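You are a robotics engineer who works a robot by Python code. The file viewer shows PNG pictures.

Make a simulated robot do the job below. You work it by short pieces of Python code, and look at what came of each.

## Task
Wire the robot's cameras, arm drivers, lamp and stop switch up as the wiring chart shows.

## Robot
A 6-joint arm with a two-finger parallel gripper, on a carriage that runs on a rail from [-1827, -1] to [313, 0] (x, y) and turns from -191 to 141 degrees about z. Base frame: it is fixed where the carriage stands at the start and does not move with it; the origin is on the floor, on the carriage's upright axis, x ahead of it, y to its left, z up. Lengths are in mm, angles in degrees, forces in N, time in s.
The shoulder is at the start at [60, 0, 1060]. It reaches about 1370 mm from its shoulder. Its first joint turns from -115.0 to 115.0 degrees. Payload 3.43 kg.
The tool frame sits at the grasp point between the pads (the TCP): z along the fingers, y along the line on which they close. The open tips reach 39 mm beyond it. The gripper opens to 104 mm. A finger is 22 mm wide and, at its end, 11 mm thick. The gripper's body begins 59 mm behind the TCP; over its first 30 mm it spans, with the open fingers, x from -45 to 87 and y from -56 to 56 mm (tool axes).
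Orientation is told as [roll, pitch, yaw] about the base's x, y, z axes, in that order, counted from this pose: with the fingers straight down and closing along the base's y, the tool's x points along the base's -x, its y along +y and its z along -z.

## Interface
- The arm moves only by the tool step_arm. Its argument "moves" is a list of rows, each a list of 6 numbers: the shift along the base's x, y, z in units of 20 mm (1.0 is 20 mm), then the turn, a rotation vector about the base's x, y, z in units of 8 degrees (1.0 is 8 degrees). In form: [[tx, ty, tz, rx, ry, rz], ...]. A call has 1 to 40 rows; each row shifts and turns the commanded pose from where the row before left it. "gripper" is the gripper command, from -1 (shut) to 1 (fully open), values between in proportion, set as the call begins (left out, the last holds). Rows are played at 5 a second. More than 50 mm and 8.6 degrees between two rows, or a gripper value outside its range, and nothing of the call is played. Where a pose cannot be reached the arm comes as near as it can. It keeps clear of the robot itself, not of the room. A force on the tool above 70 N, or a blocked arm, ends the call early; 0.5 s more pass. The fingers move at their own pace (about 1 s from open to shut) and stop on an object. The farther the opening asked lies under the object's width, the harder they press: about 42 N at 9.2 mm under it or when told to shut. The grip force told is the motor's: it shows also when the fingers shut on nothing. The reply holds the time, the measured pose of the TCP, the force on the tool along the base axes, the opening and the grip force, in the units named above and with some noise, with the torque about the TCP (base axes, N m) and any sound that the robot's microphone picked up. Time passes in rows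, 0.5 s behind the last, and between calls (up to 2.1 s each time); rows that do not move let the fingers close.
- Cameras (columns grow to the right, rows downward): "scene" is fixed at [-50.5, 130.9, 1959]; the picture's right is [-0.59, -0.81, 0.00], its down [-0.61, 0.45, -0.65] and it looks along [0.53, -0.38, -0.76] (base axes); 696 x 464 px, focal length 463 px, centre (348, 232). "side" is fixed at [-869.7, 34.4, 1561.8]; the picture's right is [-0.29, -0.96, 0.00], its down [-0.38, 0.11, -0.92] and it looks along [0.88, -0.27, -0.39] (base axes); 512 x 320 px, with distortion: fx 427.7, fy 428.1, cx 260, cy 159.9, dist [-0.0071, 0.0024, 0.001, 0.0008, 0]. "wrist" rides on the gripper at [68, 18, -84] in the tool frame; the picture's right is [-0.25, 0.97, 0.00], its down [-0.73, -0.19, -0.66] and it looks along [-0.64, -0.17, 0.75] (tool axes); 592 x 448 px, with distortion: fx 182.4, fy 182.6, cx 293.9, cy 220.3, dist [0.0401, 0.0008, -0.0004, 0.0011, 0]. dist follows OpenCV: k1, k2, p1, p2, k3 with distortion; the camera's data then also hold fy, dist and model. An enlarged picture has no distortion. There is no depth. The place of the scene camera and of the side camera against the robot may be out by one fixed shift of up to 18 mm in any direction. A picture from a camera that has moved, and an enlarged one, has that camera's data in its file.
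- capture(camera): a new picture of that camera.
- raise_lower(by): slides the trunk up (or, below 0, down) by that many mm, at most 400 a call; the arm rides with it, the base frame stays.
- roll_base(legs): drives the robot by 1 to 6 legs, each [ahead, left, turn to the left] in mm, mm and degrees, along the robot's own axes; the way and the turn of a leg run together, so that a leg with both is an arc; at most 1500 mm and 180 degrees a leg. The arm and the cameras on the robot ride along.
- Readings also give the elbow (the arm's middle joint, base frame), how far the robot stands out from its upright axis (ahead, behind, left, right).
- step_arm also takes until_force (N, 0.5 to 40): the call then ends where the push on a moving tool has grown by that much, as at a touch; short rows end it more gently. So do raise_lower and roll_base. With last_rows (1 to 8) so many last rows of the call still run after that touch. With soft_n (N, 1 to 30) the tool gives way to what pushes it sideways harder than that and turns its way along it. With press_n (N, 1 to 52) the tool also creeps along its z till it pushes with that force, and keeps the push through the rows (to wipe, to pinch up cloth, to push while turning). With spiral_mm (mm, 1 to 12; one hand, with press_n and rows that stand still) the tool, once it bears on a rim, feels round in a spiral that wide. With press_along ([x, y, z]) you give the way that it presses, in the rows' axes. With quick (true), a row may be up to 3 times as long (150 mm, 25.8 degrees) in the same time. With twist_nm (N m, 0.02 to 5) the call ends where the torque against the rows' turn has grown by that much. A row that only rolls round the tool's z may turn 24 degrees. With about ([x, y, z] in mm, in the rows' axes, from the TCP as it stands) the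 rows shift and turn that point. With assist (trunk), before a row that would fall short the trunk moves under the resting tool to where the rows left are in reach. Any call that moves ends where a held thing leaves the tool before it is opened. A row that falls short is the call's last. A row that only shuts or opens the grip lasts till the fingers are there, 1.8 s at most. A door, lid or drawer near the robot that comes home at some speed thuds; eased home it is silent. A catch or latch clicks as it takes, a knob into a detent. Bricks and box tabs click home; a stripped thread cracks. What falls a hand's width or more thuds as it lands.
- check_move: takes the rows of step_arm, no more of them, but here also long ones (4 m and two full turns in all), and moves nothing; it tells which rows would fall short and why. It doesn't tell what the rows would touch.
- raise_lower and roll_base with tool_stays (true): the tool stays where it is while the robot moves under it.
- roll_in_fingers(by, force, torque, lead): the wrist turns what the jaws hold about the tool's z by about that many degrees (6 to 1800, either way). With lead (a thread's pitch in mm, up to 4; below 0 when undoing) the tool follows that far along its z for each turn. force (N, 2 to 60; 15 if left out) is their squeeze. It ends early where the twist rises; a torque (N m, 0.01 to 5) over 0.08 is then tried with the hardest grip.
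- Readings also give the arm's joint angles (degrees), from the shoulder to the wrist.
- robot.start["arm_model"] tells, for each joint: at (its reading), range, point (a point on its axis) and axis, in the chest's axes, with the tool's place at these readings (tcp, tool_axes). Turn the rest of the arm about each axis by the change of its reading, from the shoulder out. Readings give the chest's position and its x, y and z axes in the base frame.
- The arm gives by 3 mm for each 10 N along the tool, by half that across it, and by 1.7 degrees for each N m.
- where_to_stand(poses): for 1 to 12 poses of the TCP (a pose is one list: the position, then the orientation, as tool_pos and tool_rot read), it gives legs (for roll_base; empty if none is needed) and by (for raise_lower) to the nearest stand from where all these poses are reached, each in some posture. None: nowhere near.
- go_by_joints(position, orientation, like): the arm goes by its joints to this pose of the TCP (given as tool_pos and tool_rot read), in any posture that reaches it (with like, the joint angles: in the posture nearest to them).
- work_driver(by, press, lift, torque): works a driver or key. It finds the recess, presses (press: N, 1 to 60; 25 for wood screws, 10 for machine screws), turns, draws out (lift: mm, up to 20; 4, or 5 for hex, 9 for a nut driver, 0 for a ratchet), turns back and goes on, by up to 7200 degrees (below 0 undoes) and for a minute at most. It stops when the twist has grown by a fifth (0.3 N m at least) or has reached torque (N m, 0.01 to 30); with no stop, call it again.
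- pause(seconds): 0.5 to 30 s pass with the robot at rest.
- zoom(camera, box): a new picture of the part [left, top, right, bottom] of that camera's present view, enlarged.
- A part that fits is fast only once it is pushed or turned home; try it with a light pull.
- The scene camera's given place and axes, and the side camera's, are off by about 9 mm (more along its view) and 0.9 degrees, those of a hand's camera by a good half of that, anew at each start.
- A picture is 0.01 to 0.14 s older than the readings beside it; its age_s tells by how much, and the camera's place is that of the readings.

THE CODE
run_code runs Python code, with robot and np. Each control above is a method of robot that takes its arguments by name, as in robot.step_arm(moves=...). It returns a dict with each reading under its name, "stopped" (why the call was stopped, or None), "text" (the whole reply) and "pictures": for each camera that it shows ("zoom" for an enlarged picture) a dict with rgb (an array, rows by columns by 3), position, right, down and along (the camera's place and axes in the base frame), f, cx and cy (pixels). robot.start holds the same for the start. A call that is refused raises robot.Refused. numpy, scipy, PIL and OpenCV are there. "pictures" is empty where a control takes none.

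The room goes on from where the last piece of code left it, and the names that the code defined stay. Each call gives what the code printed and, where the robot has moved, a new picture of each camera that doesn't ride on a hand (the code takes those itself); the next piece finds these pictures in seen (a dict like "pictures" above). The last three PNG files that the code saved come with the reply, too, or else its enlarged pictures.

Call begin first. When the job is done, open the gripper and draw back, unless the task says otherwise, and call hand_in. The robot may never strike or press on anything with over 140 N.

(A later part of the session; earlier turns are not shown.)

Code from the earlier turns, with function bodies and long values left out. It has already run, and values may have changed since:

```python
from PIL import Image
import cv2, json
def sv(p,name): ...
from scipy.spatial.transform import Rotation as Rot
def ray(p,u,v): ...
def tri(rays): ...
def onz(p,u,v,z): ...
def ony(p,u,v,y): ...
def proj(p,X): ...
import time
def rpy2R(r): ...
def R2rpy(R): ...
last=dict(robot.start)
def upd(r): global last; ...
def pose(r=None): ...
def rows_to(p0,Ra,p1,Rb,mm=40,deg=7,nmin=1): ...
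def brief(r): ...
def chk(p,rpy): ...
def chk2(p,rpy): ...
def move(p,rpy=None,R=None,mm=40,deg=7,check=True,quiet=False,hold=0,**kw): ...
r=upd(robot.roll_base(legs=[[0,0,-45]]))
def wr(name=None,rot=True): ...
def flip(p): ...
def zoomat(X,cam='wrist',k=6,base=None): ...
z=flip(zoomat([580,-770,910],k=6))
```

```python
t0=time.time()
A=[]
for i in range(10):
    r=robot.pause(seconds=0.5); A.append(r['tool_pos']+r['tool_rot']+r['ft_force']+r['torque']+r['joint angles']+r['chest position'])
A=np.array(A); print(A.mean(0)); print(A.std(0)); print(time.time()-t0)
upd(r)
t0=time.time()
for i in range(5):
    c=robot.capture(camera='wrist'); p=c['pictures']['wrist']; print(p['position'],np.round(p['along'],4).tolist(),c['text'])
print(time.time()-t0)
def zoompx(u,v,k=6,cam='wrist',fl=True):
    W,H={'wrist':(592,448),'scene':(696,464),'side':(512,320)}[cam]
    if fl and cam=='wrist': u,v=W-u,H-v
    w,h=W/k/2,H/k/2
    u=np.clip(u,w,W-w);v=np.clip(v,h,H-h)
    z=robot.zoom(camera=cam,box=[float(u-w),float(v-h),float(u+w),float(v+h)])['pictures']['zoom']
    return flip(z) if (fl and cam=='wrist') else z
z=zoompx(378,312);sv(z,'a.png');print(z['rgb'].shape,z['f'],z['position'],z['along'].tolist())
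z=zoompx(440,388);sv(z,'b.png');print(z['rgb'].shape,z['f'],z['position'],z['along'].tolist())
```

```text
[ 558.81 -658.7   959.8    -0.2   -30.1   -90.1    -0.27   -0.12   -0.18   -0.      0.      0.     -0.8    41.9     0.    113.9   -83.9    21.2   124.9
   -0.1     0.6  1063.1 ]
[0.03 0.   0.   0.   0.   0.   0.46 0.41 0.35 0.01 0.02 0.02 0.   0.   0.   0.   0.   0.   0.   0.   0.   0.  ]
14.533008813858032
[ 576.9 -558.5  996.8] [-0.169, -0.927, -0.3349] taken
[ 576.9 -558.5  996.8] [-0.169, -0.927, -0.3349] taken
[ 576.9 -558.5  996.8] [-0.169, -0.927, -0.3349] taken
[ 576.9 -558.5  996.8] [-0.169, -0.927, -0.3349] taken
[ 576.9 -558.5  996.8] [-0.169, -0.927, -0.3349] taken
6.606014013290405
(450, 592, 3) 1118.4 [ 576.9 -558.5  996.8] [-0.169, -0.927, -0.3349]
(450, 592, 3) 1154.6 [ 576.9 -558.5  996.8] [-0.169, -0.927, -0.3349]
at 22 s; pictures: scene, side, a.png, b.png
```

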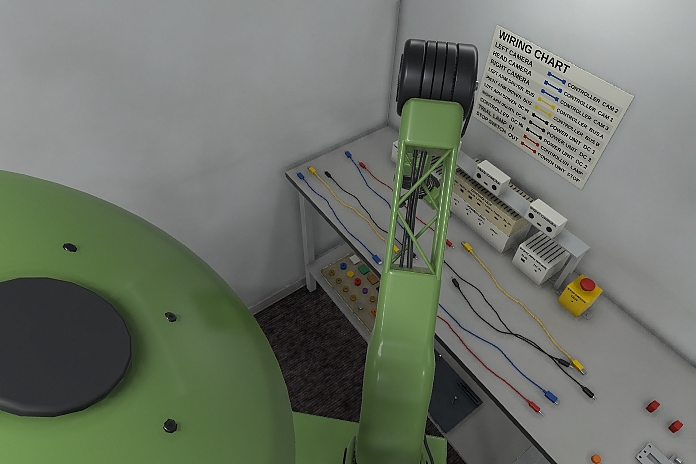

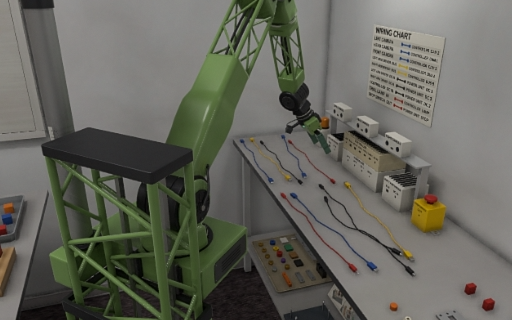

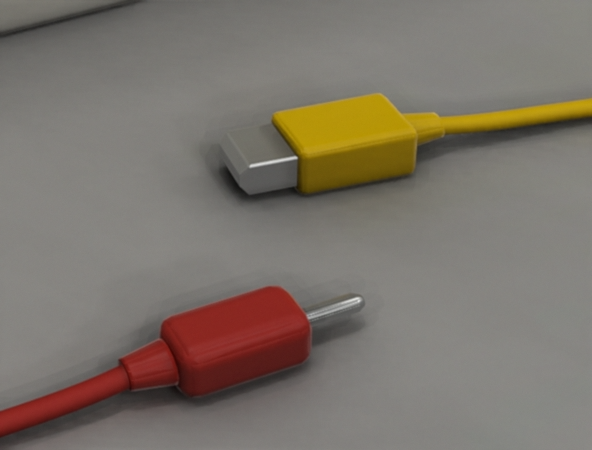

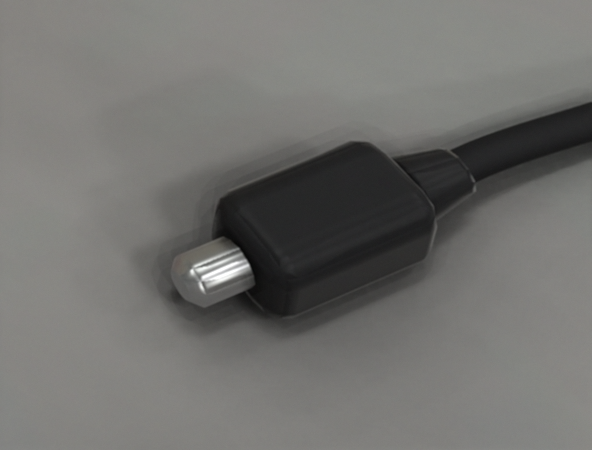

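```python
views=[]
def grab(X,k=3):
    r=upd(robot.pause(seconds=0.5))
    b=robot.capture(camera='wrist')['pictures']['wrist']
    z=flip(zoomat(X,k=k,base=b))
    return dict(z=z,b=b,r={k:v for k,v in r.items() if k!='pictures'})
cal=[([540,-660,960],[0,-30,-90]),([480,-660,930],[0,-30,-90]),([600,-660,930],[0,-30,-90]),([540,-680,900],[0,-30,-90]),([600,-660,950],[0,-30,-120]),([540,-660,950],[20,-30,-90]),([540,-660,950],[-20,-30,-90]),([540,-680,1010],[0,-5,-90]),([470,-680,960],[0,-10,-55])]
for p_,rp in cal:
    try:
        move(p_,rp)
        views.append(grab([530,-790,890],k=2.5)); brief(last)
    except RuntimeError as e: print(p_,rp,e)
def mosaic(ims,cols=3,name='a.png',scale=1):
    h=max(i.shape[0] for i in ims);w=max(i.shape[1] for i in ims)
    rows=(len(ims)+cols-1)//cols
    M=np.zeros((rows*h,cols*w,3),np.uint8)
    for i,im in enumerate(ims): M[i//cols*h:i//cols*h+im.shape[0],i%cols*w:i%cols*w+im.shape[1]]=im
    if scale!=1: M=cv2.resize(M,None,fx=scale,fy=scale,interpolation=cv2.INTER_AREA if scale<1 else cv2.INTER_CUBIC)
    Image.fromarray(M).save(name)
mosaic([v['z']['rgb'] for v in views])
```

```text
t=22.9 pos=[540.1, -658.9, 958.7] rot=[-0.2, -30.0, -89.5] F=[-0.6, 0.7, -0.7] T=[-0.01, -0.03, 0.01] w=104.0 g=0.0 | joints allow a turn about the tool's z of: [40.0, -300.0]
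t=23.4 pos=[540.1, -658.9, 958.7] rot=[-0.2, -30.0, -89.5] F=[-0.3, 0.0, -0.5] T=[-0.04, -0.01, 0.03] w=104.0 g=0.2 | mean force: [0.31, 0.09, -0.15]
t=24.4 pos=[481.7, -662.0, 930.1] rot=[0.6, -29.9, -90.4] F=[1.6, 0.0, -0.1] T=[0.04, -0.02, 0.01] w=104.0 g=0.0 | joints allow a turn about the tool's z of: [20.0, -320.0]
t=24.9 pos=[481.8, -661.9, 930.1] rot=[0.5, -29.9, -90.4] F=[-0.2, -0.5, 0.2] T=[0.0, -0.05, 0.02] w=104.0 g=0.1 | mean force: [-0.53, 0.06, 0.16]
t=26.0 pos=[599.6, -659.6, 930.1] rot=[-0.1, -30.2, -90.3] F=[-0.4, -0.4, 0.3] T=[0.02, 0.0, 0.0] w=104.0 g=0.0 | joints allow a turn about the tool's z of: [50.0, -290.0]
t=26.5 pos=[599.7, -659.4, 929.7] rot=[0.0, -30.2, -90.2] F=[-1.0, -0.6, -0.2] T=[-0.02, 0.0, -0.02] w=104.0 g=0.1 | mean force: [0.2, -0.16, -0.14]
t=27.4 pos=[538.5, -679.5, 901.4] rot=[-0.4, -29.8, -89.4] F=[-0.3, -0.1, 0.1] T=[0.03, -0.01, 0.03] w=104.0 g=0.0 | joints allow a turn about the tool's z of: [30.0, -310.0]
t=27.9 pos=[538.6, -679.4, 901.7] rot=[-0.4, -29.8, -89.5] F=[0.7, 0.0, -0.1] T=[-0.02, 0.02, -0.04] w=104.0 g=0.0 | mean force: [0.05, -0.22, -0.31]
t=29.4 pos=[599.9, -660.3, 949.7] rot=[0.2, -29.9, -120.2] F=[0.2, -1.4, -0.4] T=[0.0, -0.05, -0.01] w=104.0 g=0.1 | joints allow a turn about the tool's z of: [40.0, -290.0]
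t=29.9 pos=[600.1, -660.8, 949.8] rot=[0.3, -29.9, -120.0] F=[0.2, 0.3, 0.0] T=[0.0, 0.01, 0.01] w=104.0 g=0.0 | mean force: [-0.06, 0.2, 0.12]
[540, -660, 950] [20, -30, -90] unreachable: would fall short: row 6, 7 (row 6: joint 6 at its end (1 is at the shoulder); short by 8.0 mm and 5.0 degrees; another posture of the arm reaches the last pose; with assist the robot looks for a place from which the rows are in reach)
t=31.1 pos=[541.7, -659.7, 950.1] rot=[-19.9, -30.2, -90.2] F=[0.4, -0.6, -0.5] T=[-0.01, 0.0, -0.02] w=104.0 g=0.1 | joints allow a turn about the tool's z of: [60.0, -280.0]
t=31.6 pos=[541.6, -659.8, 950.2] rot=[-19.9, -30.2, -90.3] F=[-0.1, -0.4, 0.0] T=[-0.06, 0.04, -0.01] w=104.0 g=0.0 | mean force: [0.12, 0.09, 0.09]
t=33.0 pos=[539.6, -681.4, 1010.9] rot=[-0.1, -5.0, -90.1] F=[-0.7, 0.0, -0.1] T=[0.02, 0.02, -0.01] w=104.0 g=0.0 | joints allow a turn about the tool's z of: [130.0, -210.0]
t=33.5 pos=[539.3, -680.2, 1009.5] rot=[-0.1, -5.0, -90.1] F=[-0.5, -0.2, 0.1] T=[0.0, 0.0, 0.01] w=104.0 g=0.1 | mean force: [-0.39, 0.11, -0.02]
t=35.1 pos=[470.3, -680.3, 961.1] rot=[0.0, -10.3, -55.0] F=[0.6, -0.1, 0.3] T=[0.0, -0.01, -0.04] w=104.0 g=0.0 | joints allow a turn about the tool's z of: [170.0, -170.0]
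t=35.6 pos=[470.4, -680.0, 960.2] rot=[0.0, -10.2, -55.0] F=[-0.2, -0.6, -0.1] T=[-0.01, 0.02, -0.02] w=104.0 g=0.1 | mean force: [0.09, 0.03, 0.17]
at 36 s; pictures: scene, side, a.png
```

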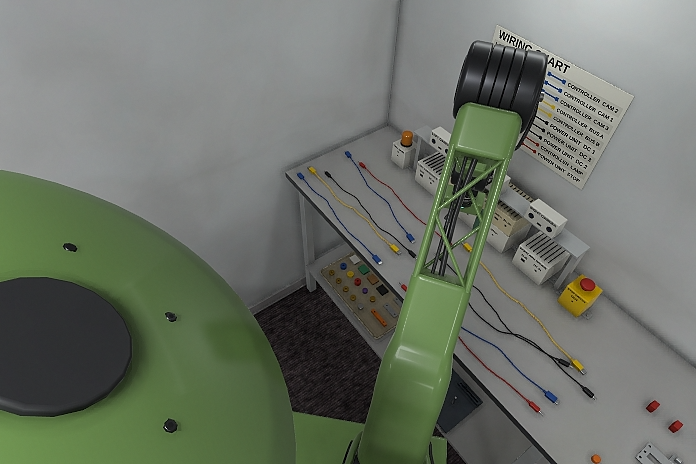

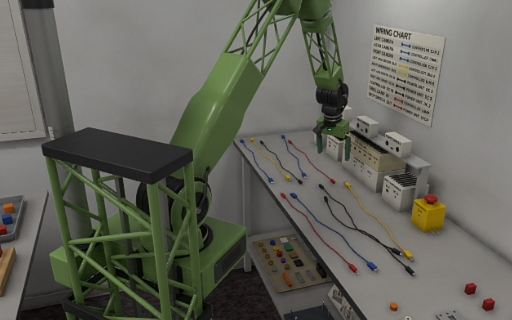

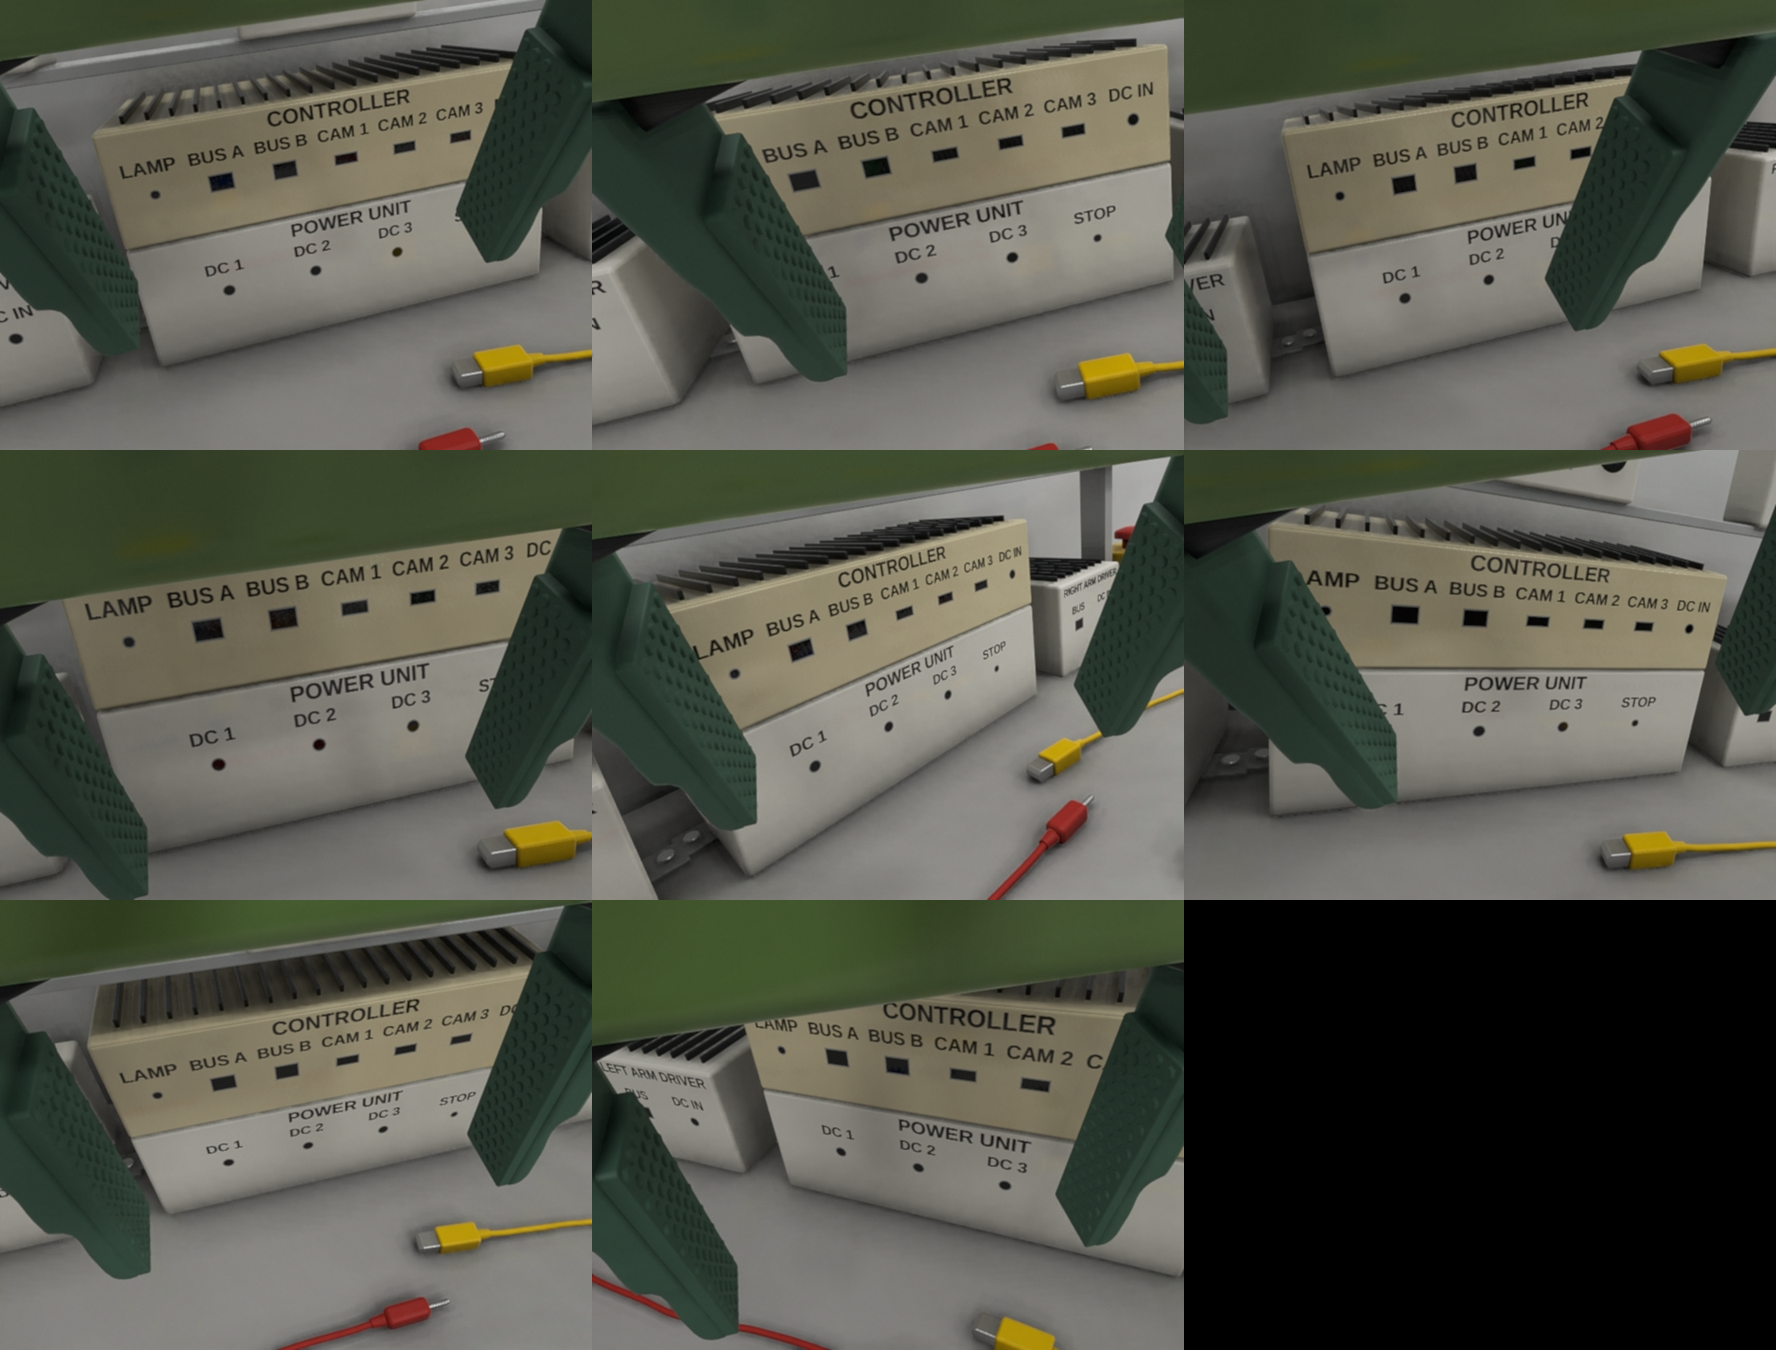

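```python
from scipy.optimize import least_squares
from scipy import ndimage as ndi
obs0=[
{'LAMP':(155,194),'BUSA':(221,182),'BUSB':(285,170),'CAM1':(346,158),'CAM2':(404,147),'CAM3':(460,136),'DC1':(229,290),'DC2':(316,270),'DC3':(397,252),'LDC':(16,338)},
{'BUSA':(805,181),'BUSB':(876,167),'CAM1':(945,154),'CAM2':(1010,142),'CAM3':(1073,130),'CDC':(1133,119),'DC2':(921,278),'DC3':(1012,257),'STOP':(1097,238)},
{'LAMP':(1340,196),'BUSA':(1404,184),'BUSB':(1465,173),'CAM1':(1524,163),'CAM2':(1580,152),'DC1':(1405,298),'DC2':(1488,280)},
{'LAMP':(129,642),'BUSA':(208,629),'BUSB':(283,618),'CAM1':(354,607),'CAM2':(422,597),'CAM3':(487,587),'DC1':(218,764),'DC2':(319,744),'DC3':(413,726)},
{'LAMP':(734,674),'BUSA':(801,650),'BUSB':(857,630),'CAM1':(904,613),'CAM2':(945,598),'CAM3':(981,585),'CDC':(1012,574),'DC1':(815,766),'DC2':(888,726),'DC3':(948,694),'STOP':(996,668),'RBUS':(1079,624)},
{'BUSA':(1405,614),'BUSB':(1475,618),'CAM1':(1537,621),'CAM2':(1593,624),'CAM3':(1643,626),'CDC':(1689,629),'DC2':(1479,731),'DC3':(1562,726),'STOP':(1635,722)},
{'LAMP':(157,1095),'BUSA':(223,1083),'BUSB':(287,1071),'CAM1':(347,1060),'CAM2':(405,1049),'CAM3':(461,1039),'DC1':(228,1162),'DC2':(308,1145),'DC3':(383,1129),'STOP':(454,1114)},
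{'LAMP':(781,1050),'BUSA':(837,1057),'BUSB':(897,1066),'CAM1':(963,1075),'CAM2':(1035,1084),'DC1':(841,1152),'DC2':(918,1167),'DC3':(1005,1185),'LDC':(695,1122)}]
def blob(rgb,u,v,rad=20,frac=0.5):
    g=rgb.astype(float).mean(2); H,W=g.shape
    u0,v0=int(u),int(v)
    x0,x1,y0,y1=max(0,u0-rad),min(W,u0+rad+1),max(0,v0-rad),min(H,v0+rad+1)
    s=g[y0:y1,x0:x1]; bg=np.percentile(s,80)
    sm=ndi.gaussian_filter(s,1)
    c=sm[max(0,v0-y0-3):v0-y0+4,max(0,u0-x0-3):u0-x0+4]; dk=c.min()
    m=s<dk+(bg-dk)*frac
    lab,n=ndi.label(m)
    yy,xx=np.nonzero(m); i=np.argmin((yy-(v0-y0))**2+(xx-(u0-x0))**2)
    mm=ndi.binary_fill_holes(lab==lab[yy[i],xx[i]])
    md=ndi.binary_dilation(mm,iterations=1)
    w=np.clip((dk+(bg-dk)*(frac+0.2)-s)/((bg-dk)*0.4),0,1)*md
    w[ndi.binary_erosion(mm)]=1
    Y,X=np.mgrid[y0:y1,x0:x1]
    return (w*X).sum()/w.sum()+0.5,(w*Y).sum()/w.sum()+0.5,w.sum()
for i,(v,o) in enumerate(zip(views,obs0)):
    v['obs']={}
    for n,(a,b) in o.items():
        a-=i%3*592;b-=i//3*450
        x,y,ar=blob(v['z']['rgb'],a,b)
        if np.hypot(x-a,y-b)>2.5: print('far',i,n,x-a,y-b)
        v['obs'][n]=(x,y)
def camRT(p):
    R=np.stack([p['right'],p['down'],p['along']],1).astype(float)
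    U,_,Vt=np.linalg.svd(R); return np.array(p['position'],float),U@Vt
# nominal mount from readings
for v in views:
    c,Rc=camRT(v['z']); p,R=pose(v['r'])
    print(R.T@(c-p),(R.T@Rc)[:,2].round(4).tolist())
def BA(views,he0=np.zeros(6),sp=0.7,sr=0.15,spx=0.3,prior=(4,0.5)):
    names=sorted({n for v in views for n in v['obs']})
    names=[n for n in names if sum(n in v['obs'] for v in views)>=2]
    X0=np.array([tri([ray(v['z'],*v['obs'][n]) for v in views if n in v['obs']])[0] for n in names])
    nv=len(views); cams=[camRT(v['z']) for v in views]
    def res(x,full=False):
        he=x[:6];dv=x[6:6+6*nv].reshape(-1,6);X=x[6+6*nv:].reshape(-1,3)
        out=[];Rhe=Rot.from_rotvec(he[3:],degrees=True).as_matrix()
        for v,(c,Rc),d in zip(views,cams,dv):
            c2=c+Rc@he[:3]+d[:3]; R2=Rot.from_rotvec(d[3:],degrees=True).as_matrix()@Rc@Rhe
            z=v['z']
            for n,uv in v['obs'].items():
                if n in names:
                    q=R2.T@(X[names.index(n)]-c2)
                    out+=[(z['f']*q[0]/q[2]+z['cx']-uv[0])/spx,(z['f']*q[1]/q[2]+z['cy']-uv[1])/spx]
        if full: return np.array(out)*spx
        return np.r_[out,(dv[:,:3]/sp).ravel(),(dv[:,3:]/sr).ravel(),he[:3]/prior[0],he[3:]/prior[1]]
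    s=least_squares(res,np.r_[he0,np.zeros(6*nv),X0.ravel()],loss='soft_l1',f_scale=2)
    x=s.x; cov=np.linalg.inv(s.jac.T@s.jac); sd=np.sqrt(np.diag(cov))
    print('rms px',res(x,True).std(),'he',x[:6],'sd',sd[:6])
    return x[:6],x[6:6+6*nv].reshape(-1,6),dict(zip(names,x[6+6*nv:].reshape(-1,3))),dict(zip(names,sd[6+6*nv:].reshape(-1,3)))
he,dv,PTS,SD=BA(views)
print(dv)
for n in PTS: print(n,PTS[n],SD[n])
```

```text
[ 65.11  17.47 -83.38] [-0.6339, -0.1666, 0.7553]
[ 67.13  17.53 -83.55] [-0.6353, -0.1659, 0.7542]
[ 66.75  19.05 -83.86] [-0.6358, -0.1643, 0.7542]
[ 67.81  19.1  -80.8 ] [-0.638, -0.1656, 0.752]
[ 67.26  20.06 -81.94] [-0.6355, -0.165, 0.7542]
[ 67.86  17.68 -83.97] [-0.6356, -0.1668, 0.7538]
[ 67.29  17.72 -83.81] [-0.6355, -0.1681, 0.7536]
[ 67.5   17.94 -82.66] [-0.6366, -0.1654, 0.7533]
rms px 0.045673615159623954 he [ 0.24 -1.49 -4.87 -0.37 -0.14  0.24] sd [1.51 1.68 2.07 0.2  0.23 0.23]
[[ 0.66  0.88 -0.29  0.06  0.05  0.08]
 [ 0.12  0.49 -0.21  0.05  0.02  0.03]
 [-0.25 -0.27 -0.21  0.01  0.01 -0.02]
 [ 0.21 -0.33  0.55 -0.09 -0.06  0.04]
 [-0.32  0.73  0.35 -0.03  0.   -0.18]
 [-0.32 -0.84 -0.64  0.05 -0.03  0.04]
 [ 0.22 -0.44  0.16 -0.03 -0.06  0.08]
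 [-0.27 -0.13  0.28 -0.01  0.04 -0.11]]
BUSA [ 566.71 -810.85  915.26] [1.23 1.09 1.71]
BUSB [ 529.69 -810.67  915.26] [1.24 1.06 1.7 ]
CAM1 [ 492.63 -810.53  915.17] [1.31 1.08 1.7 ]
CAM2 [ 455.59 -810.47  915.12] [1.44 1.14 1.71]
CAM3 [ 418.64 -810.3   915.1 ] [1.65 1.26 1.73]
CDC [ 381.77 -810.06  915.11] [1.94 1.53 1.77]
DC1 [ 575.56 -810.88  845.04] [1.25 1.22 1.96]
DC2 [ 520.34 -810.73  845.  ] [1.27 1.15 1.95]
DC3 [ 465.12 -810.65  844.95] [1.44 1.18 1.96]
LAMP [ 603.67 -810.66  915.32] [1.29 1.15 1.73]
LDC [ 699.35 -811.33  844.98] [1.85 1.89 2.12]
STOP [ 409.87 -810.49  844.87] [1.77 1.35 2.02]
at 36 s; pictures: none, as the robot has not moved
```

```python
for sp,sr in [(0.02,0.005),(0.2,0.03),(0.5,0.1)]:
    he,dv,PTS,SD=BA(views,sp=sp,sr=sr,spx=0.08); print(dv.std(0),PTS['CAM1'],PTS['LAMP']-PTS['CDC'])
for v in views:
    print(v['z']['position']-v['b']['position'], (np.array(v['z']['along'])-v['b']['along'])*57.3)
Mt=np.mean([pose(v['r'])[1].T@(camRT(v['z'])[0]-pose(v['r'])[0]) for v in views],0)
MR=Rot.from_matrix([pose(v['r'])[1].T@camRT(v['z'])[1] for v in views]).mean().as_matrix()
print(Mt,MR)
v2=[]
for v in views:
    p,R=pose(v['r']); z=dict(v['z']); z['position']=p+R@Mt; Rc=R@MR; z['right'],z['down'],z['along']=Rc.T
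    v2.append(dict(z=z,obs=v['obs']))
for sp,sr in [(0.02,0.005),(0.5,0.1)]:
    he2,dv2,PTS2,_=BA(v2,sp=sp,sr=sr,spx=0.08); print(dv2.std(0),PTS2['CAM1'])
```

```text
rms px 0.170102704792956 he [ 0.58 -1.77 -7.58 -0.44 -0.27  0.18] sd [0.25 0.26 0.14 0.04 0.04 0.03]
[0.15 0.03 0.08 0.08 0.03 0.17] [ 493.04 -809.39  916.  ] [222.58  -0.68   0.05]
rms px 0.035531635990780124 he [ 0.38 -2.08 -6.46 -0.48 -0.25  0.23] sd [0.63 0.67 0.74 0.06 0.08 0.07]
[0.43 0.7  0.4  0.02 0.03 0.07] [ 492.97 -810.24  915.6 ] [222.84  -0.19   0.43]
rms px 0.024328545337098932 he [ 0.42 -2.28 -5.35 -0.49 -0.23  0.23] sd [1.04 1.2  1.46 0.13 0.16 0.13]
[0.43 0.73 0.51 0.03 0.04 0.09] [ 492.85 -810.61  915.48] [222.21  -0.14   0.45]
[0. 0. 0.] [0. 0. 0.]
[0. 0. 0.] [0. 0. 0.]
[0. 0. 0.] [0. 0. 0.]
[0. 0. 0.] [0. 0. 0.]
[0. 0. 0.] [0. 0. 0.]
[0. 0. 0.] [0. 0. 0.]
[0. 0. 0.] [0. 0. 0.]
[0. 0. 0.] [0. 0. 0.]
[ 67.09  18.32 -83.  ] [[ 0.25  0.73 -0.64]
 [-0.97  0.19 -0.17]
 [ 0.    0.66  0.75]]
rms px 0.1654280047748079 he [-0.67 -0.68 -2.82 -0.44  0.03 -0.17] sd [0.25 0.21 0.13 0.03 0.04 0.04]
[0.07 0.02 0.06 0.03 0.01 0.09] [ 493.77 -808.52  914.52]
rms px 0.02280840579568111 he [ 0.19 -1.49 -2.3  -0.49 -0.15  0.17] sd [0.92 1.13 1.37 0.13 0.16 0.13]
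[0.44 0.45 0.38 0.03 0.03 0.04] [ 493.47 -808.66  914.95]
at 36 s; pictures: none, as the robot has not moved
```

```python
he,dv,PTS,SD=BA(views,sp=0.5,sr=0.08,spx=0.06)
vs=[]
for p_,rp,X in [([740,-670,930],[0,-30,-90],[720,-810,850]),([820,-670,930],[0,-30,-90],[800,-810,850]),([900,-670,930],[0,-30,-90],[860,-810,850]),([830,-660,950],[0,-20,-60],[880,-810,850]),([760,-660,1090],[0,-30,-90],[720,-810,1010]),([660,-660,1090],[0,-30,-90],[680,-810,1010]),([600,-620,1090],[0,-30,-90],[560,-810,980]),([510,-660,1070],[0,-30,-90],[490,-810,980])]:
    try:
        move(p_,rp)
        vs.append(grab(X,k=2.5))
    except RuntimeError as e: print(p_,rp,e)
mosaic([v['z']['rgb'] for v in vs])
```

```text
rms px 0.022368839741735407 he [ 0.49 -2.34 -5.4  -0.5  -0.25  0.22] sd [1.01 1.16 1.42 0.11 0.13 0.11]
t=37.4 pos=[739.8, -670.9, 931.9] rot=[-0.3, -29.8, -89.7] F=[-0.9, -0.2, -0.8] T=[0.04, -0.01, 0.01] w=104.0 g=0.0 | joints allow a turn about the tool's z of: [70.0, -270.0]
t=38.8 pos=[819.0, -672.3, 930.4] rot=[0.0, -30.0, -90.2] F=[0.2, 0.5, 0.5] T=[0.01, -0.04, 0.02] w=104.0 g=0.0 | joints allow a turn about the tool's z of: [70.0, -260.0]
t=40.5 pos=[899.6, -669.7, 929.4] rot=[0.0, -29.9, -89.8] F=[-0.5, 0.6, -0.1] T=[0.02, 0.04, 0.04] w=104.0 g=0.0 | joints allow a turn about the tool's z of: [80.0, -260.0]
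t=42.4 pos=[829.7, -660.3, 950.6] rot=[0.2, -20.1, -60.3] F=[0.4, -0.3, -0.3] T=[-0.02, 0.01, 0.0] w=104.0 g=0.0 | joints allow a turn about the tool's z of: [130.0, -210.0]
t=44.3 pos=[759.7, -659.3, 1091.8] rot=[-0.2, -29.9, -89.6] F=[0.7, -1.0, 0.5] T=[0.0, 0.03, 0.0] w=104.0 g=0.1 | joints allow a turn about the tool's z of: [80.0, -250.0]
t=45.8 pos=[659.7, -660.1, 1088.8] rot=[0.1, -30.3, -90.0] F=[-0.6, -0.7, -0.1] T=[-0.03, 0.0, 0.0] w=104.0 g=0.1 | joints allow a turn about the tool's z of: [80.0, -260.0]
t=47.1 pos=[600.6, -620.2, 1089.1] rot=[0.4, -29.7, -90.2] F=[-0.6, 0.6, -0.1] T=[0.02, 0.02, 0.01] w=104.0 g=0.0 | joints allow a turn about the tool's z of: [70.0, -270.0]
t=48.7 pos=[511.5, -660.1, 1069.6] rot=[-0.2, -30.2, -89.9] F=[0.4, 0.6, 0.0] T=[0.0, -0.03, 0.03] w=104.0 g=0.0 | joints allow a turn about the tool's z of: [70.0, -270.0]
at 49 s; pictures: scene, side, a.png
```

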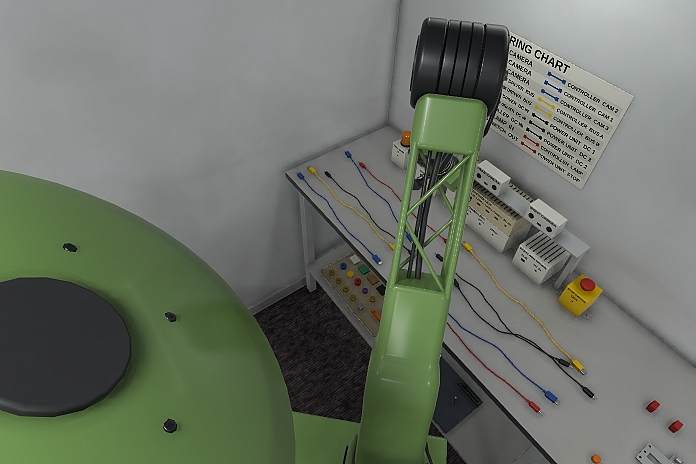

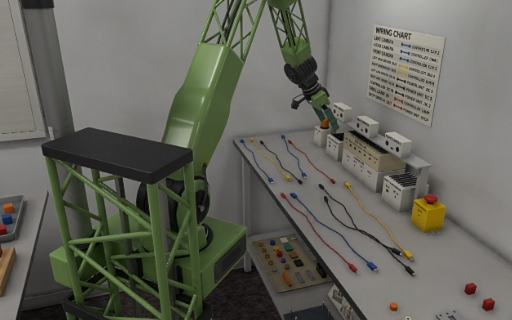

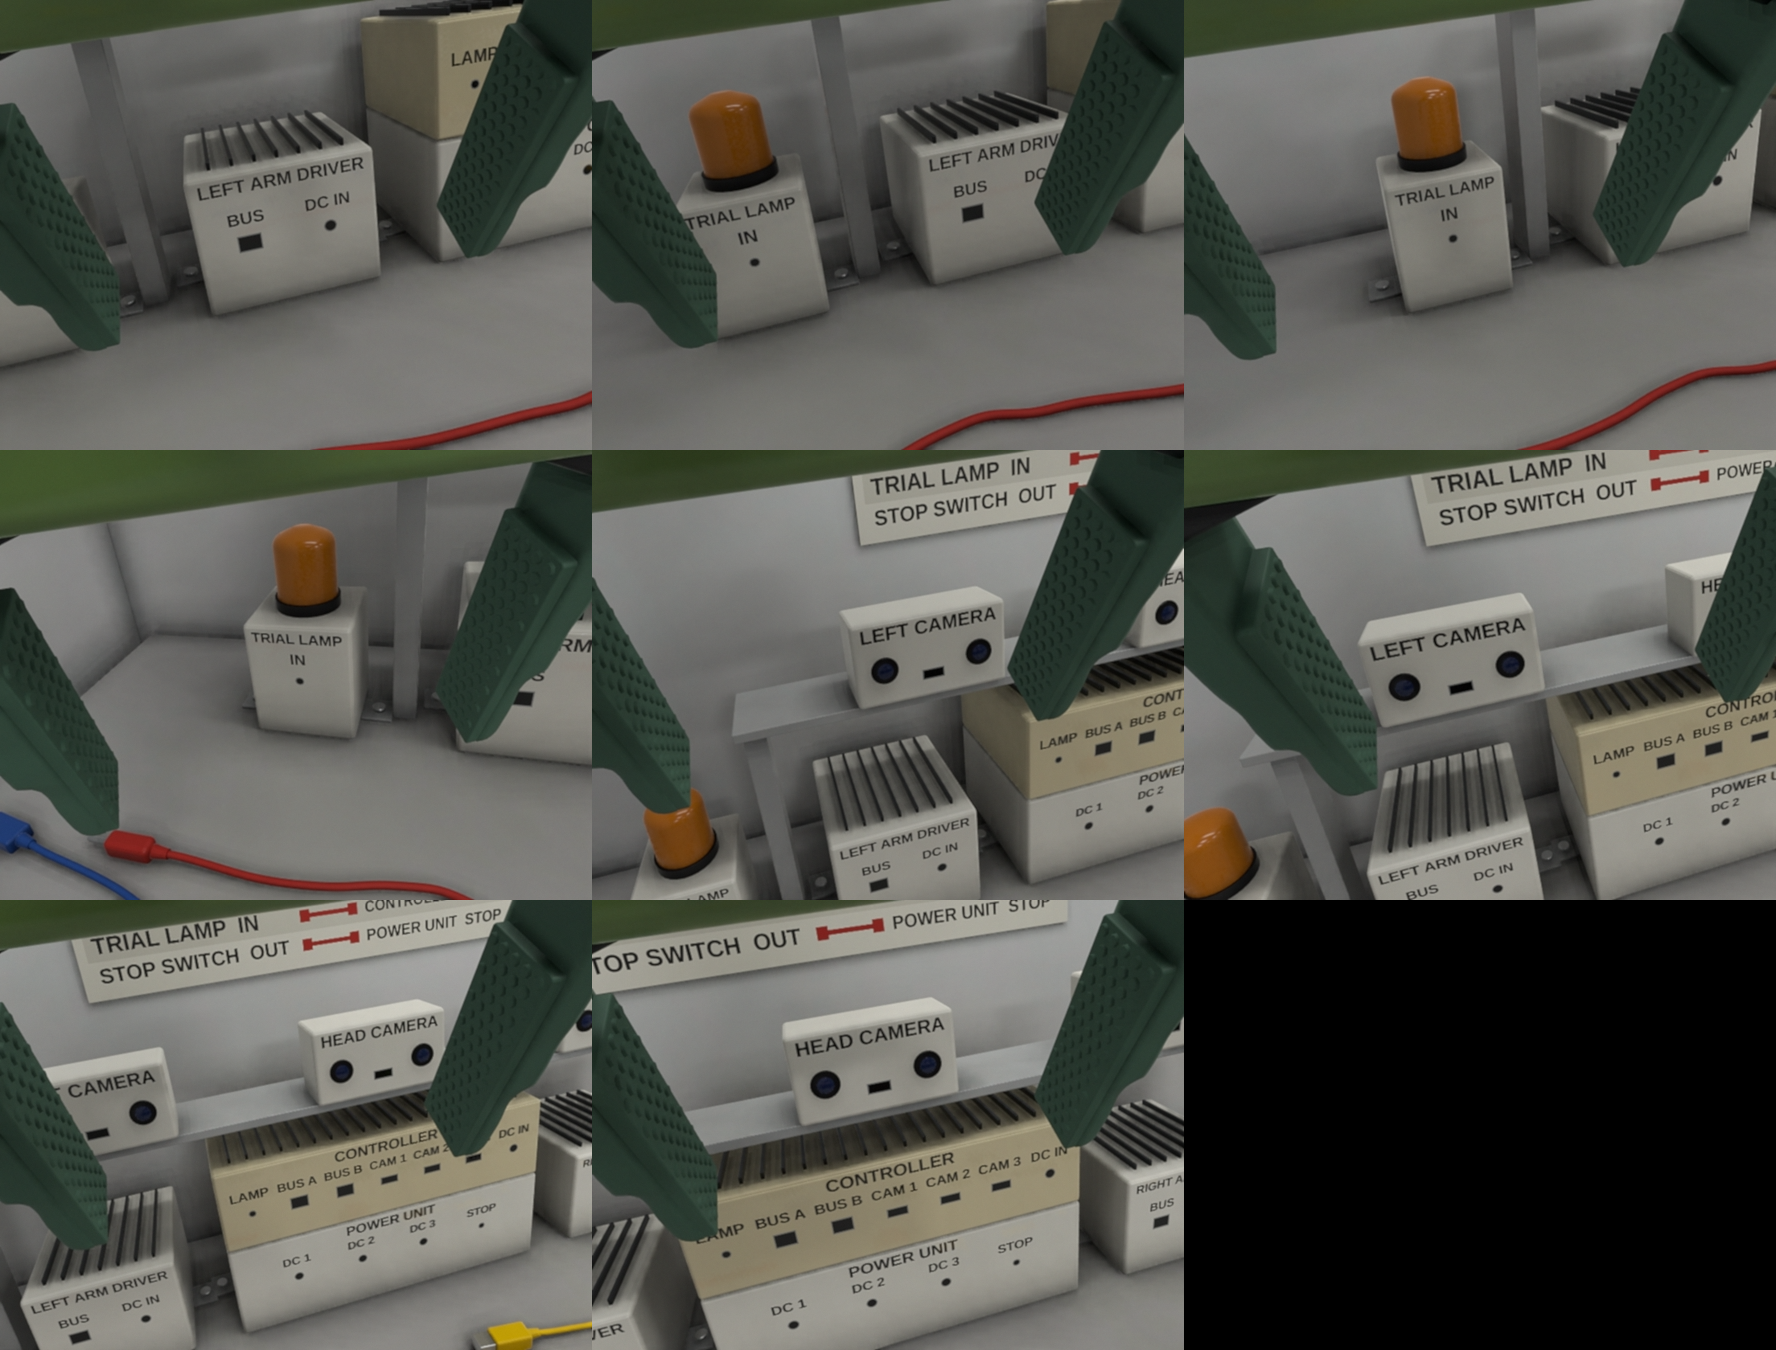

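```python
def addobs(vs,obs,cols=3):
    for i,(v,o) in enumerate(zip(vs,obs)):
        v['obs']={}
        for n,(a,b) in o.items():
            a-=i%cols*592;b-=i//cols*450
            x,y,ar=blob(v['z']['rgb'],a,b)
            if np.hypot(x-a,y-b)>2.5: print('far',i,n,x-a,y-b); continue
            v['obs'][n]=(x,y)
        views.append(v)
addobs(vs,[{'LBUS':(250,242),'LDC':(330,225),'LAMP':(475,84)},{'LIN':(754,262),'LBUS':(972,212)},{'LIN':(1452,238),'LDC':(1717,180)},{'LIN':(299,681)},
{'LCAM':(933,672),'LBUS':(878,885),'LDC':(942,867),'LAMP':(1058,760),'BUSA':(1103,748),'BUSB':(1146,737),'DC1':(1088,826),'DC2':(1149,808)},
{'LCAM':(1461,688),'LDC':(1497,888),'LAMP':(1616,774),'BUSA':(1665,761),'BUSB':(1713,748),'CAM1':(1759,737),'DC1':(1659,841),'DC2':(1725,821)},
{'LCAM':(97,1133),'HCAM':(383,1073),'LBUS':(79,1337),'LDC':(146,1319),'LAMP':(252,1213),'BUSA':(299,1202),'BUSB':(345,1190),'CAM1':(389,1179),'CDC':(513,1148),'DC1':(299,1276),'DC2':(362,1258),'DC3':(423,1241),'STOP':(481,1225)},
{'HCAM':(879,1087),'LAMP':(726,1254),'BUSA':(785,1239),'BUSB':(842,1225),'CAM1':(897,1211),'CAM2':(950,1198),'CAM3':(1001,1185),'CDC':(1050,1173),'DC1':(793,1325),'DC2':(872,1303),'DC3':(946,1282),'STOP':(1016,1262),'RBUS':(1161,1221)}])
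def slide(x,**kw):
    cp=np.array(last['chest position']); ax=np.array(last['chest axes'])
    hd=np.radians(last['robot x, y, heading'][2])
    d=x-cp[0]
    r=upd(robot.roll_base(legs=[[float(d*np.cos(hd)),float(-d*np.sin(hd)),0]],**kw)); brief(r); print(r['robot x, y, heading'],r['chest position'])
move([660,-640,1080],[0,-30,-90])
slide(-300)
vs=[]
for p_,rp,X in [([400,-640,1090],[0,-30,-90],[380,-810,980]),([290,-660,1090],[0,-30,-90],[280,-810,980]),([350,-670,930],[0,-30,-90],[330,-810,860]),([270,-670,930],[0,-30,-90],[250,-810,850]),([190,-670,930],[0,-30,-90],[170,-810,850]),([130,-670,950],[0,-20,-90],[130,-810,850])]:
    try:
        move(p_,rp)
        vs.append(grab(X,k=2.5))
    except RuntimeError as e: print(p_,rp,e)
mosaic([v['z']['rgb'] for v in vs])
```

```text
far 2 LDC -9.38154316584314 -5.177542145817853
t=50.5 pos=[657.1, -641.0, 1081.8] rot=[-0.2, -30.2, -89.6] F=[0.3, -0.5, -0.9] T=[0.01, -0.01, 0.04] w=104.0 g=0.1 | joints allow a turn about the tool's z of: [80.0, -260.0]
t=52.6 pos=[359.1, -639.1, 1079.4] rot=[-0.1, -30.3, -89.5] F=[0.6, 0.3, 0.6] T=[0.01, 0.05, 0.02] w=104.0 g=0.1
[-302.6, 0.7, -45.3] [-298.3, 0.8, 1062.8]
t=53.5 pos=[399.9, -640.8, 1089.4] rot=[-0.1, -29.7, -89.9] F=[-0.2, -0.3, 0.5] T=[-0.01, 0.03, -0.01] w=104.0 g=0.0 | joints allow a turn about the tool's z of: [80.0, -260.0]
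t=55.0 pos=[289.5, -660.1, 1091.4] rot=[0.1, -29.8, -89.9] F=[-0.1, -0.5, 0.3] T=[0.01, 0.04, -0.05] w=104.0 g=0.1 | joints allow a turn about the tool's z of: [80.0, -260.0]
t=57.0 pos=[350.7, -669.1, 929.2] rot=[-0.2, -30.2, -89.9] F=[0.3, -0.5, 0.0] T=[0.01, -0.03, -0.01] w=104.0 g=0.1 | joints allow a turn about the tool's z of: [50.0, -290.0]
t=58.6 pos=[269.6, -670.3, 929.6] rot=[0.3, -30.1, -90.2] F=[0.1, 0.7, -0.4] T=[-0.02, -0.01, -0.01] w=104.0 g=0.1 | joints allow a turn about the tool's z of: [40.0, -300.0]
t=59.9 pos=[192.7, -670.7, 929.5] rot=[0.4, -30.1, -90.3] F=[0.6, -0.1, 0.3] T=[-0.02, 0.0, 0.01] w=104.0 g=0.1 | joints allow a turn about the tool's z of: [30.0, -310.0]
t=61.3 pos=[129.0, -669.3, 950.1] rot=[0.0, -19.9, -89.7] F=[0.3, -0.1, -0.1] T=[-0.04, -0.02, 0.01] w=104.0 g=0.1 | joints allow a turn about the tool's z of: [70.0, -280.0]
at 62 s; pictures: scene, side, a.png
```

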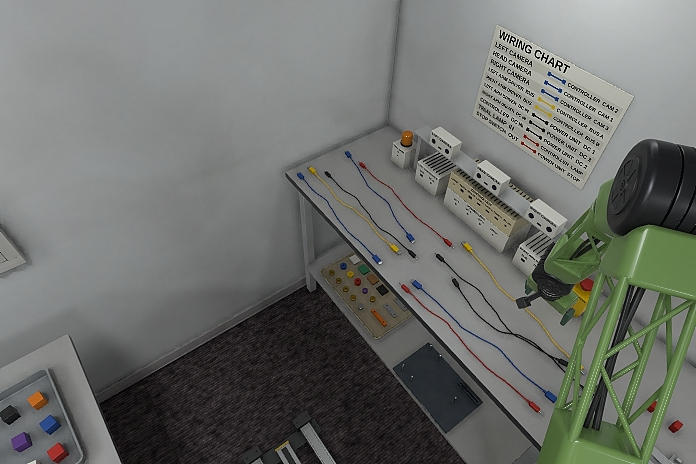

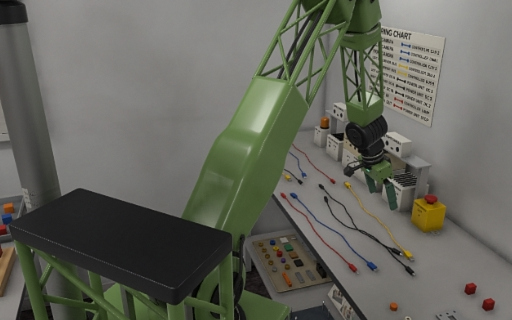

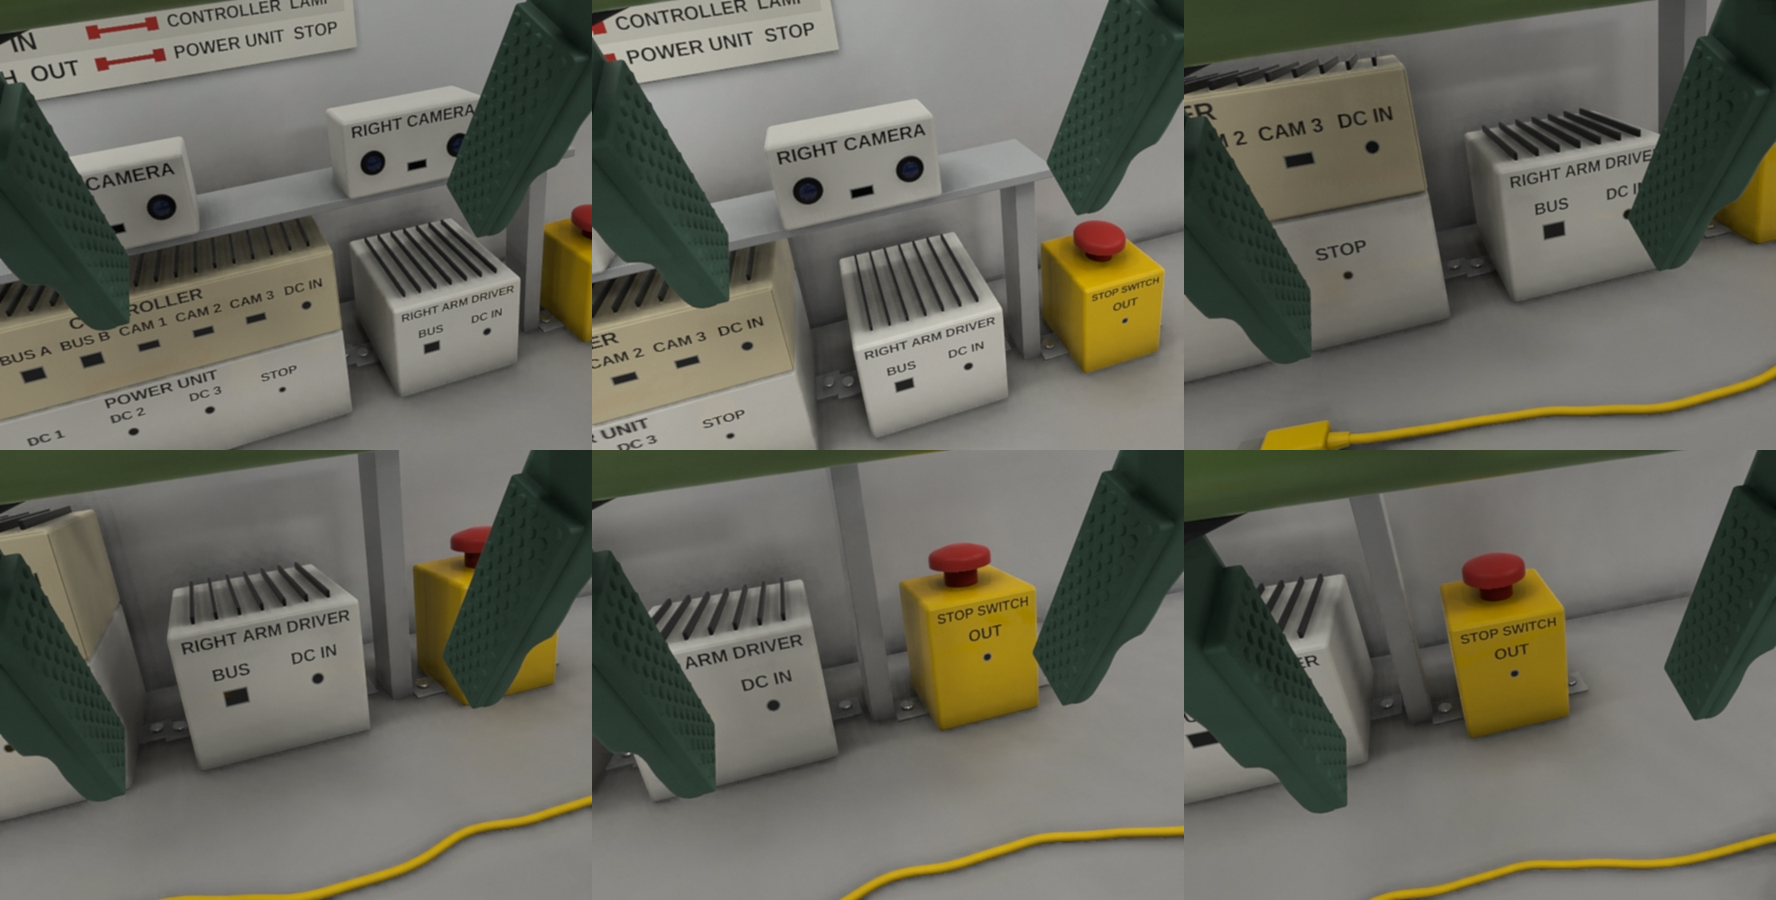

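```python
addobs(vs,[{'RCAM':(416,164),'BUSA':(33,375),'BUSB':(91,360),'CAM1':(148,345),'CAM2':(203,331),'CAM3':(255,318),'CDC':(306,305),'DC2':(133,431),'DC3':(209,410),'STOP':(282,389),'RBUS':(431,347),'RDC':(487,331)},
{'RCAM':(861,191),'CAM2':(624,378),'CAM3':(686,362),'CDC':(747,346),'STOP':(730,435),'RBUS':(904,384),'RDC':(968,366),'OUT':(1124,320)},
{'CAM3':(1298,159),'CDC':(1372,147),'STOP':(1348,275),'RBUS':(1553,230)},
{'RBUS':(236,697),'RDC':(317,678)},{'RDC':(773,705),'OUT':(987,657)},{'OUT':(1514,673)}])
he,dv,PTS,SD=BA(views,he0=he,sp=0.6,sr=0.1,spx=0.1)
print(dv)
for n in PTS: print(n,PTS[n],SD[n])
```

```text
rms px 0.026062720178669736 he [ 0.5  -1.23 -4.13 -0.37 -0.18  0.11] sd [0.99 1.13 0.89 0.1  0.07 0.05]
[[ 0.64  1.16 -0.62 -0.03  0.07  0.03]
 [-0.06  0.69 -0.21 -0.01  0.02  0.04]
 [-0.81 -0.24 -0.24  0.    0.01 -0.05]
 [-0.06 -0.28  1.06 -0.03 -0.07  0.  ]
 [-1.06  1.1   0.36 -0.08 -0.01 -0.12]
 [-0.53 -1.07 -0.7   0.02 -0.03  0.03]
 [-0.03 -0.59  0.17  0.01 -0.02  0.07]
 [-0.28 -0.09  0.66  0.04  0.08 -0.15]
 [-0.67  0.41  0.4  -0.02  0.1  -0.08]
 [-0.14  0.27 -0.06  0.02  0.02 -0.02]
 [-0.15 -0.01  0.07 -0.01  0.01 -0.02]
 [-0.18 -0.16  0.15 -0.03  0.01 -0.03]
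 [ 0.8  -0.44 -0.2  -0.03 -0.11  0.03]
 [ 1.26 -0.3   0.73 -0.03 -0.04  0.03]
 [ 0.97  0.64  0.65  0.   -0.02 -0.09]
 [ 0.01 -0.31 -0.6   0.03 -0.01  0.1 ]
 [ 0.08 -0.63  0.18 -0.03 -0.03  0.04]
 [ 0.16  0.57 -0.68  0.08  0.03  0.05]
 [ 0.85 -0.05 -0.57  0.03 -0.01  0.12]
 [ 0.08 -0.68  0.28 -0.07  0.01  0.03]
 [-0.03  0.32 -0.84  0.12  0.03  0.01]
 [-0.49  0.03  0.07 -0.01  0.04 -0.05]]
BUSA [ 566.23 -810.24  915.06] [0.95 0.76 1.29]
BUSB [ 529.35 -810.21  915.11] [0.95 0.75 1.29]
CAM1 [ 492.43 -810.16  915.07] [0.95 0.75 1.29]
CAM2 [ 455.52 -810.17  915.08] [0.95 0.75 1.29]
CAM3 [ 418.62 -810.17  915.1 ] [0.95 0.76 1.3 ]
CDC [ 381.77 -810.18  915.15] [0.95 0.77 1.3 ]
DC1 [ 574.93 -810.34  845.07] [0.95 0.8  1.29]
DC2 [ 519.9  -810.32  845.11] [0.95 0.78 1.3 ]
DC3 [ 464.87 -810.34  845.13] [0.95 0.78 1.3 ]
HCAM [ 492.49 -809.93 1005.09] [0.96 0.89 1.31]
LAMP [ 603.05 -810.1   915.04] [0.95 0.77 1.29]
LBUS [ 747.09 -810.23  844.95] [0.97 0.9  1.31]
LCAM [ 692.65 -809.74 1005.04] [0.96 0.84 1.3 ]
LDC [ 698.02 -810.37  844.95] [0.96 0.86 1.3 ]
LIN [ 877.82 -810.04  844.99] [1.01 2.19 1.84]
OUT [ 107.22 -810.34  845.19] [1.07 1.09 1.45]
RBUS [ 286.81 -810.3   845.27] [0.96 0.83 1.32]
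RCAM [ 292.42 -809.63 1005.32] [0.96 0.91 1.32]
RDC [ 237.77 -810.25  845.31] [0.97 0.87 1.34]
STOP [ 409.8  -810.33  845.12] [0.95 0.78 1.3 ]
at 62 s; pictures: none, as the robot has not moved
```

```python
HE=he.copy()
def cor(p):
    q=flip(p) if not p.get('flipped') else dict(p)
    if q.get('cor'): return q
    c,Rc=camRT(q); q['position']=c+Rc@HE[:3]
    R2=Rc@Rot.from_rotvec(HE[3:],degrees=True).as_matrix(); q['right'],q['down'],q['along']=R2.T.copy(); q['cor']=True
    return q
def wcap(): return cor(robot.capture(camera='wrist')['pictures']['wrist'])
def wzoom(X,k=6,b=None):
    b=b or wcap()
    u,v=proj(b,np.array(X,float))[0]
    return cor(zoompx(u,v,k))
def ortho(p,c,half,z,res=0.25,ang=180):
    # picture: as seen from the robot looking at the wall (right=-x, up=-y) for ang=180
    hx,hy=(half,half) if np.isscalar(half) else half
    a=np.radians(ang); e1=np.array([np.cos(a),np.sin(a),0]); e2=np.array([np.sin(a),-np.cos(a),0])
    U,V=np.meshgrid(np.arange(-hx,hx,res)+res/2,np.arange(-hy,hy,res)+res/2)
    P=np.array([c[0],c[1],z])+U[...,None]*e1+V[...,None]*e2
    uv=proj(p,P.reshape(-1,3)).reshape(U.shape+(2,)).astype(np.float32)-0.5
    return cv2.remap(p['rgb'],uv[...,0],uv[...,1],cv2.INTER_CUBIC)
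move([400,-600,980],[0,0,-90])
move([520,-560,900],[0,15,-90])
b=wcap(); sv(b,'a.png')
o=ortho(b,(520,-600),(200,180),810,0.5); sv(o,'b.png')
```

```text
t=64.1 pos=[399.5, -598.9, 978.5] rot=[0.0, 0.1, -89.7] F=[-0.5, -0.6, 0.4] T=[-0.02, 0.03, -0.02] w=104.0 g=0.1 | joints allow a turn about the tool's z of: [120.0, -220.0]
t=65.4 pos=[521.5, -559.6, 900.4] rot=[-0.2, 14.8, -90.0] F=[-0.2, 0.5, 0.9] T=[0.0, 0.01, -0.02] w=104.0 g=0.2 | joints allow a turn about the tool's z of: [120.0, -210.0]
at 65 s; pictures: scene, side, a.png, b.png
```

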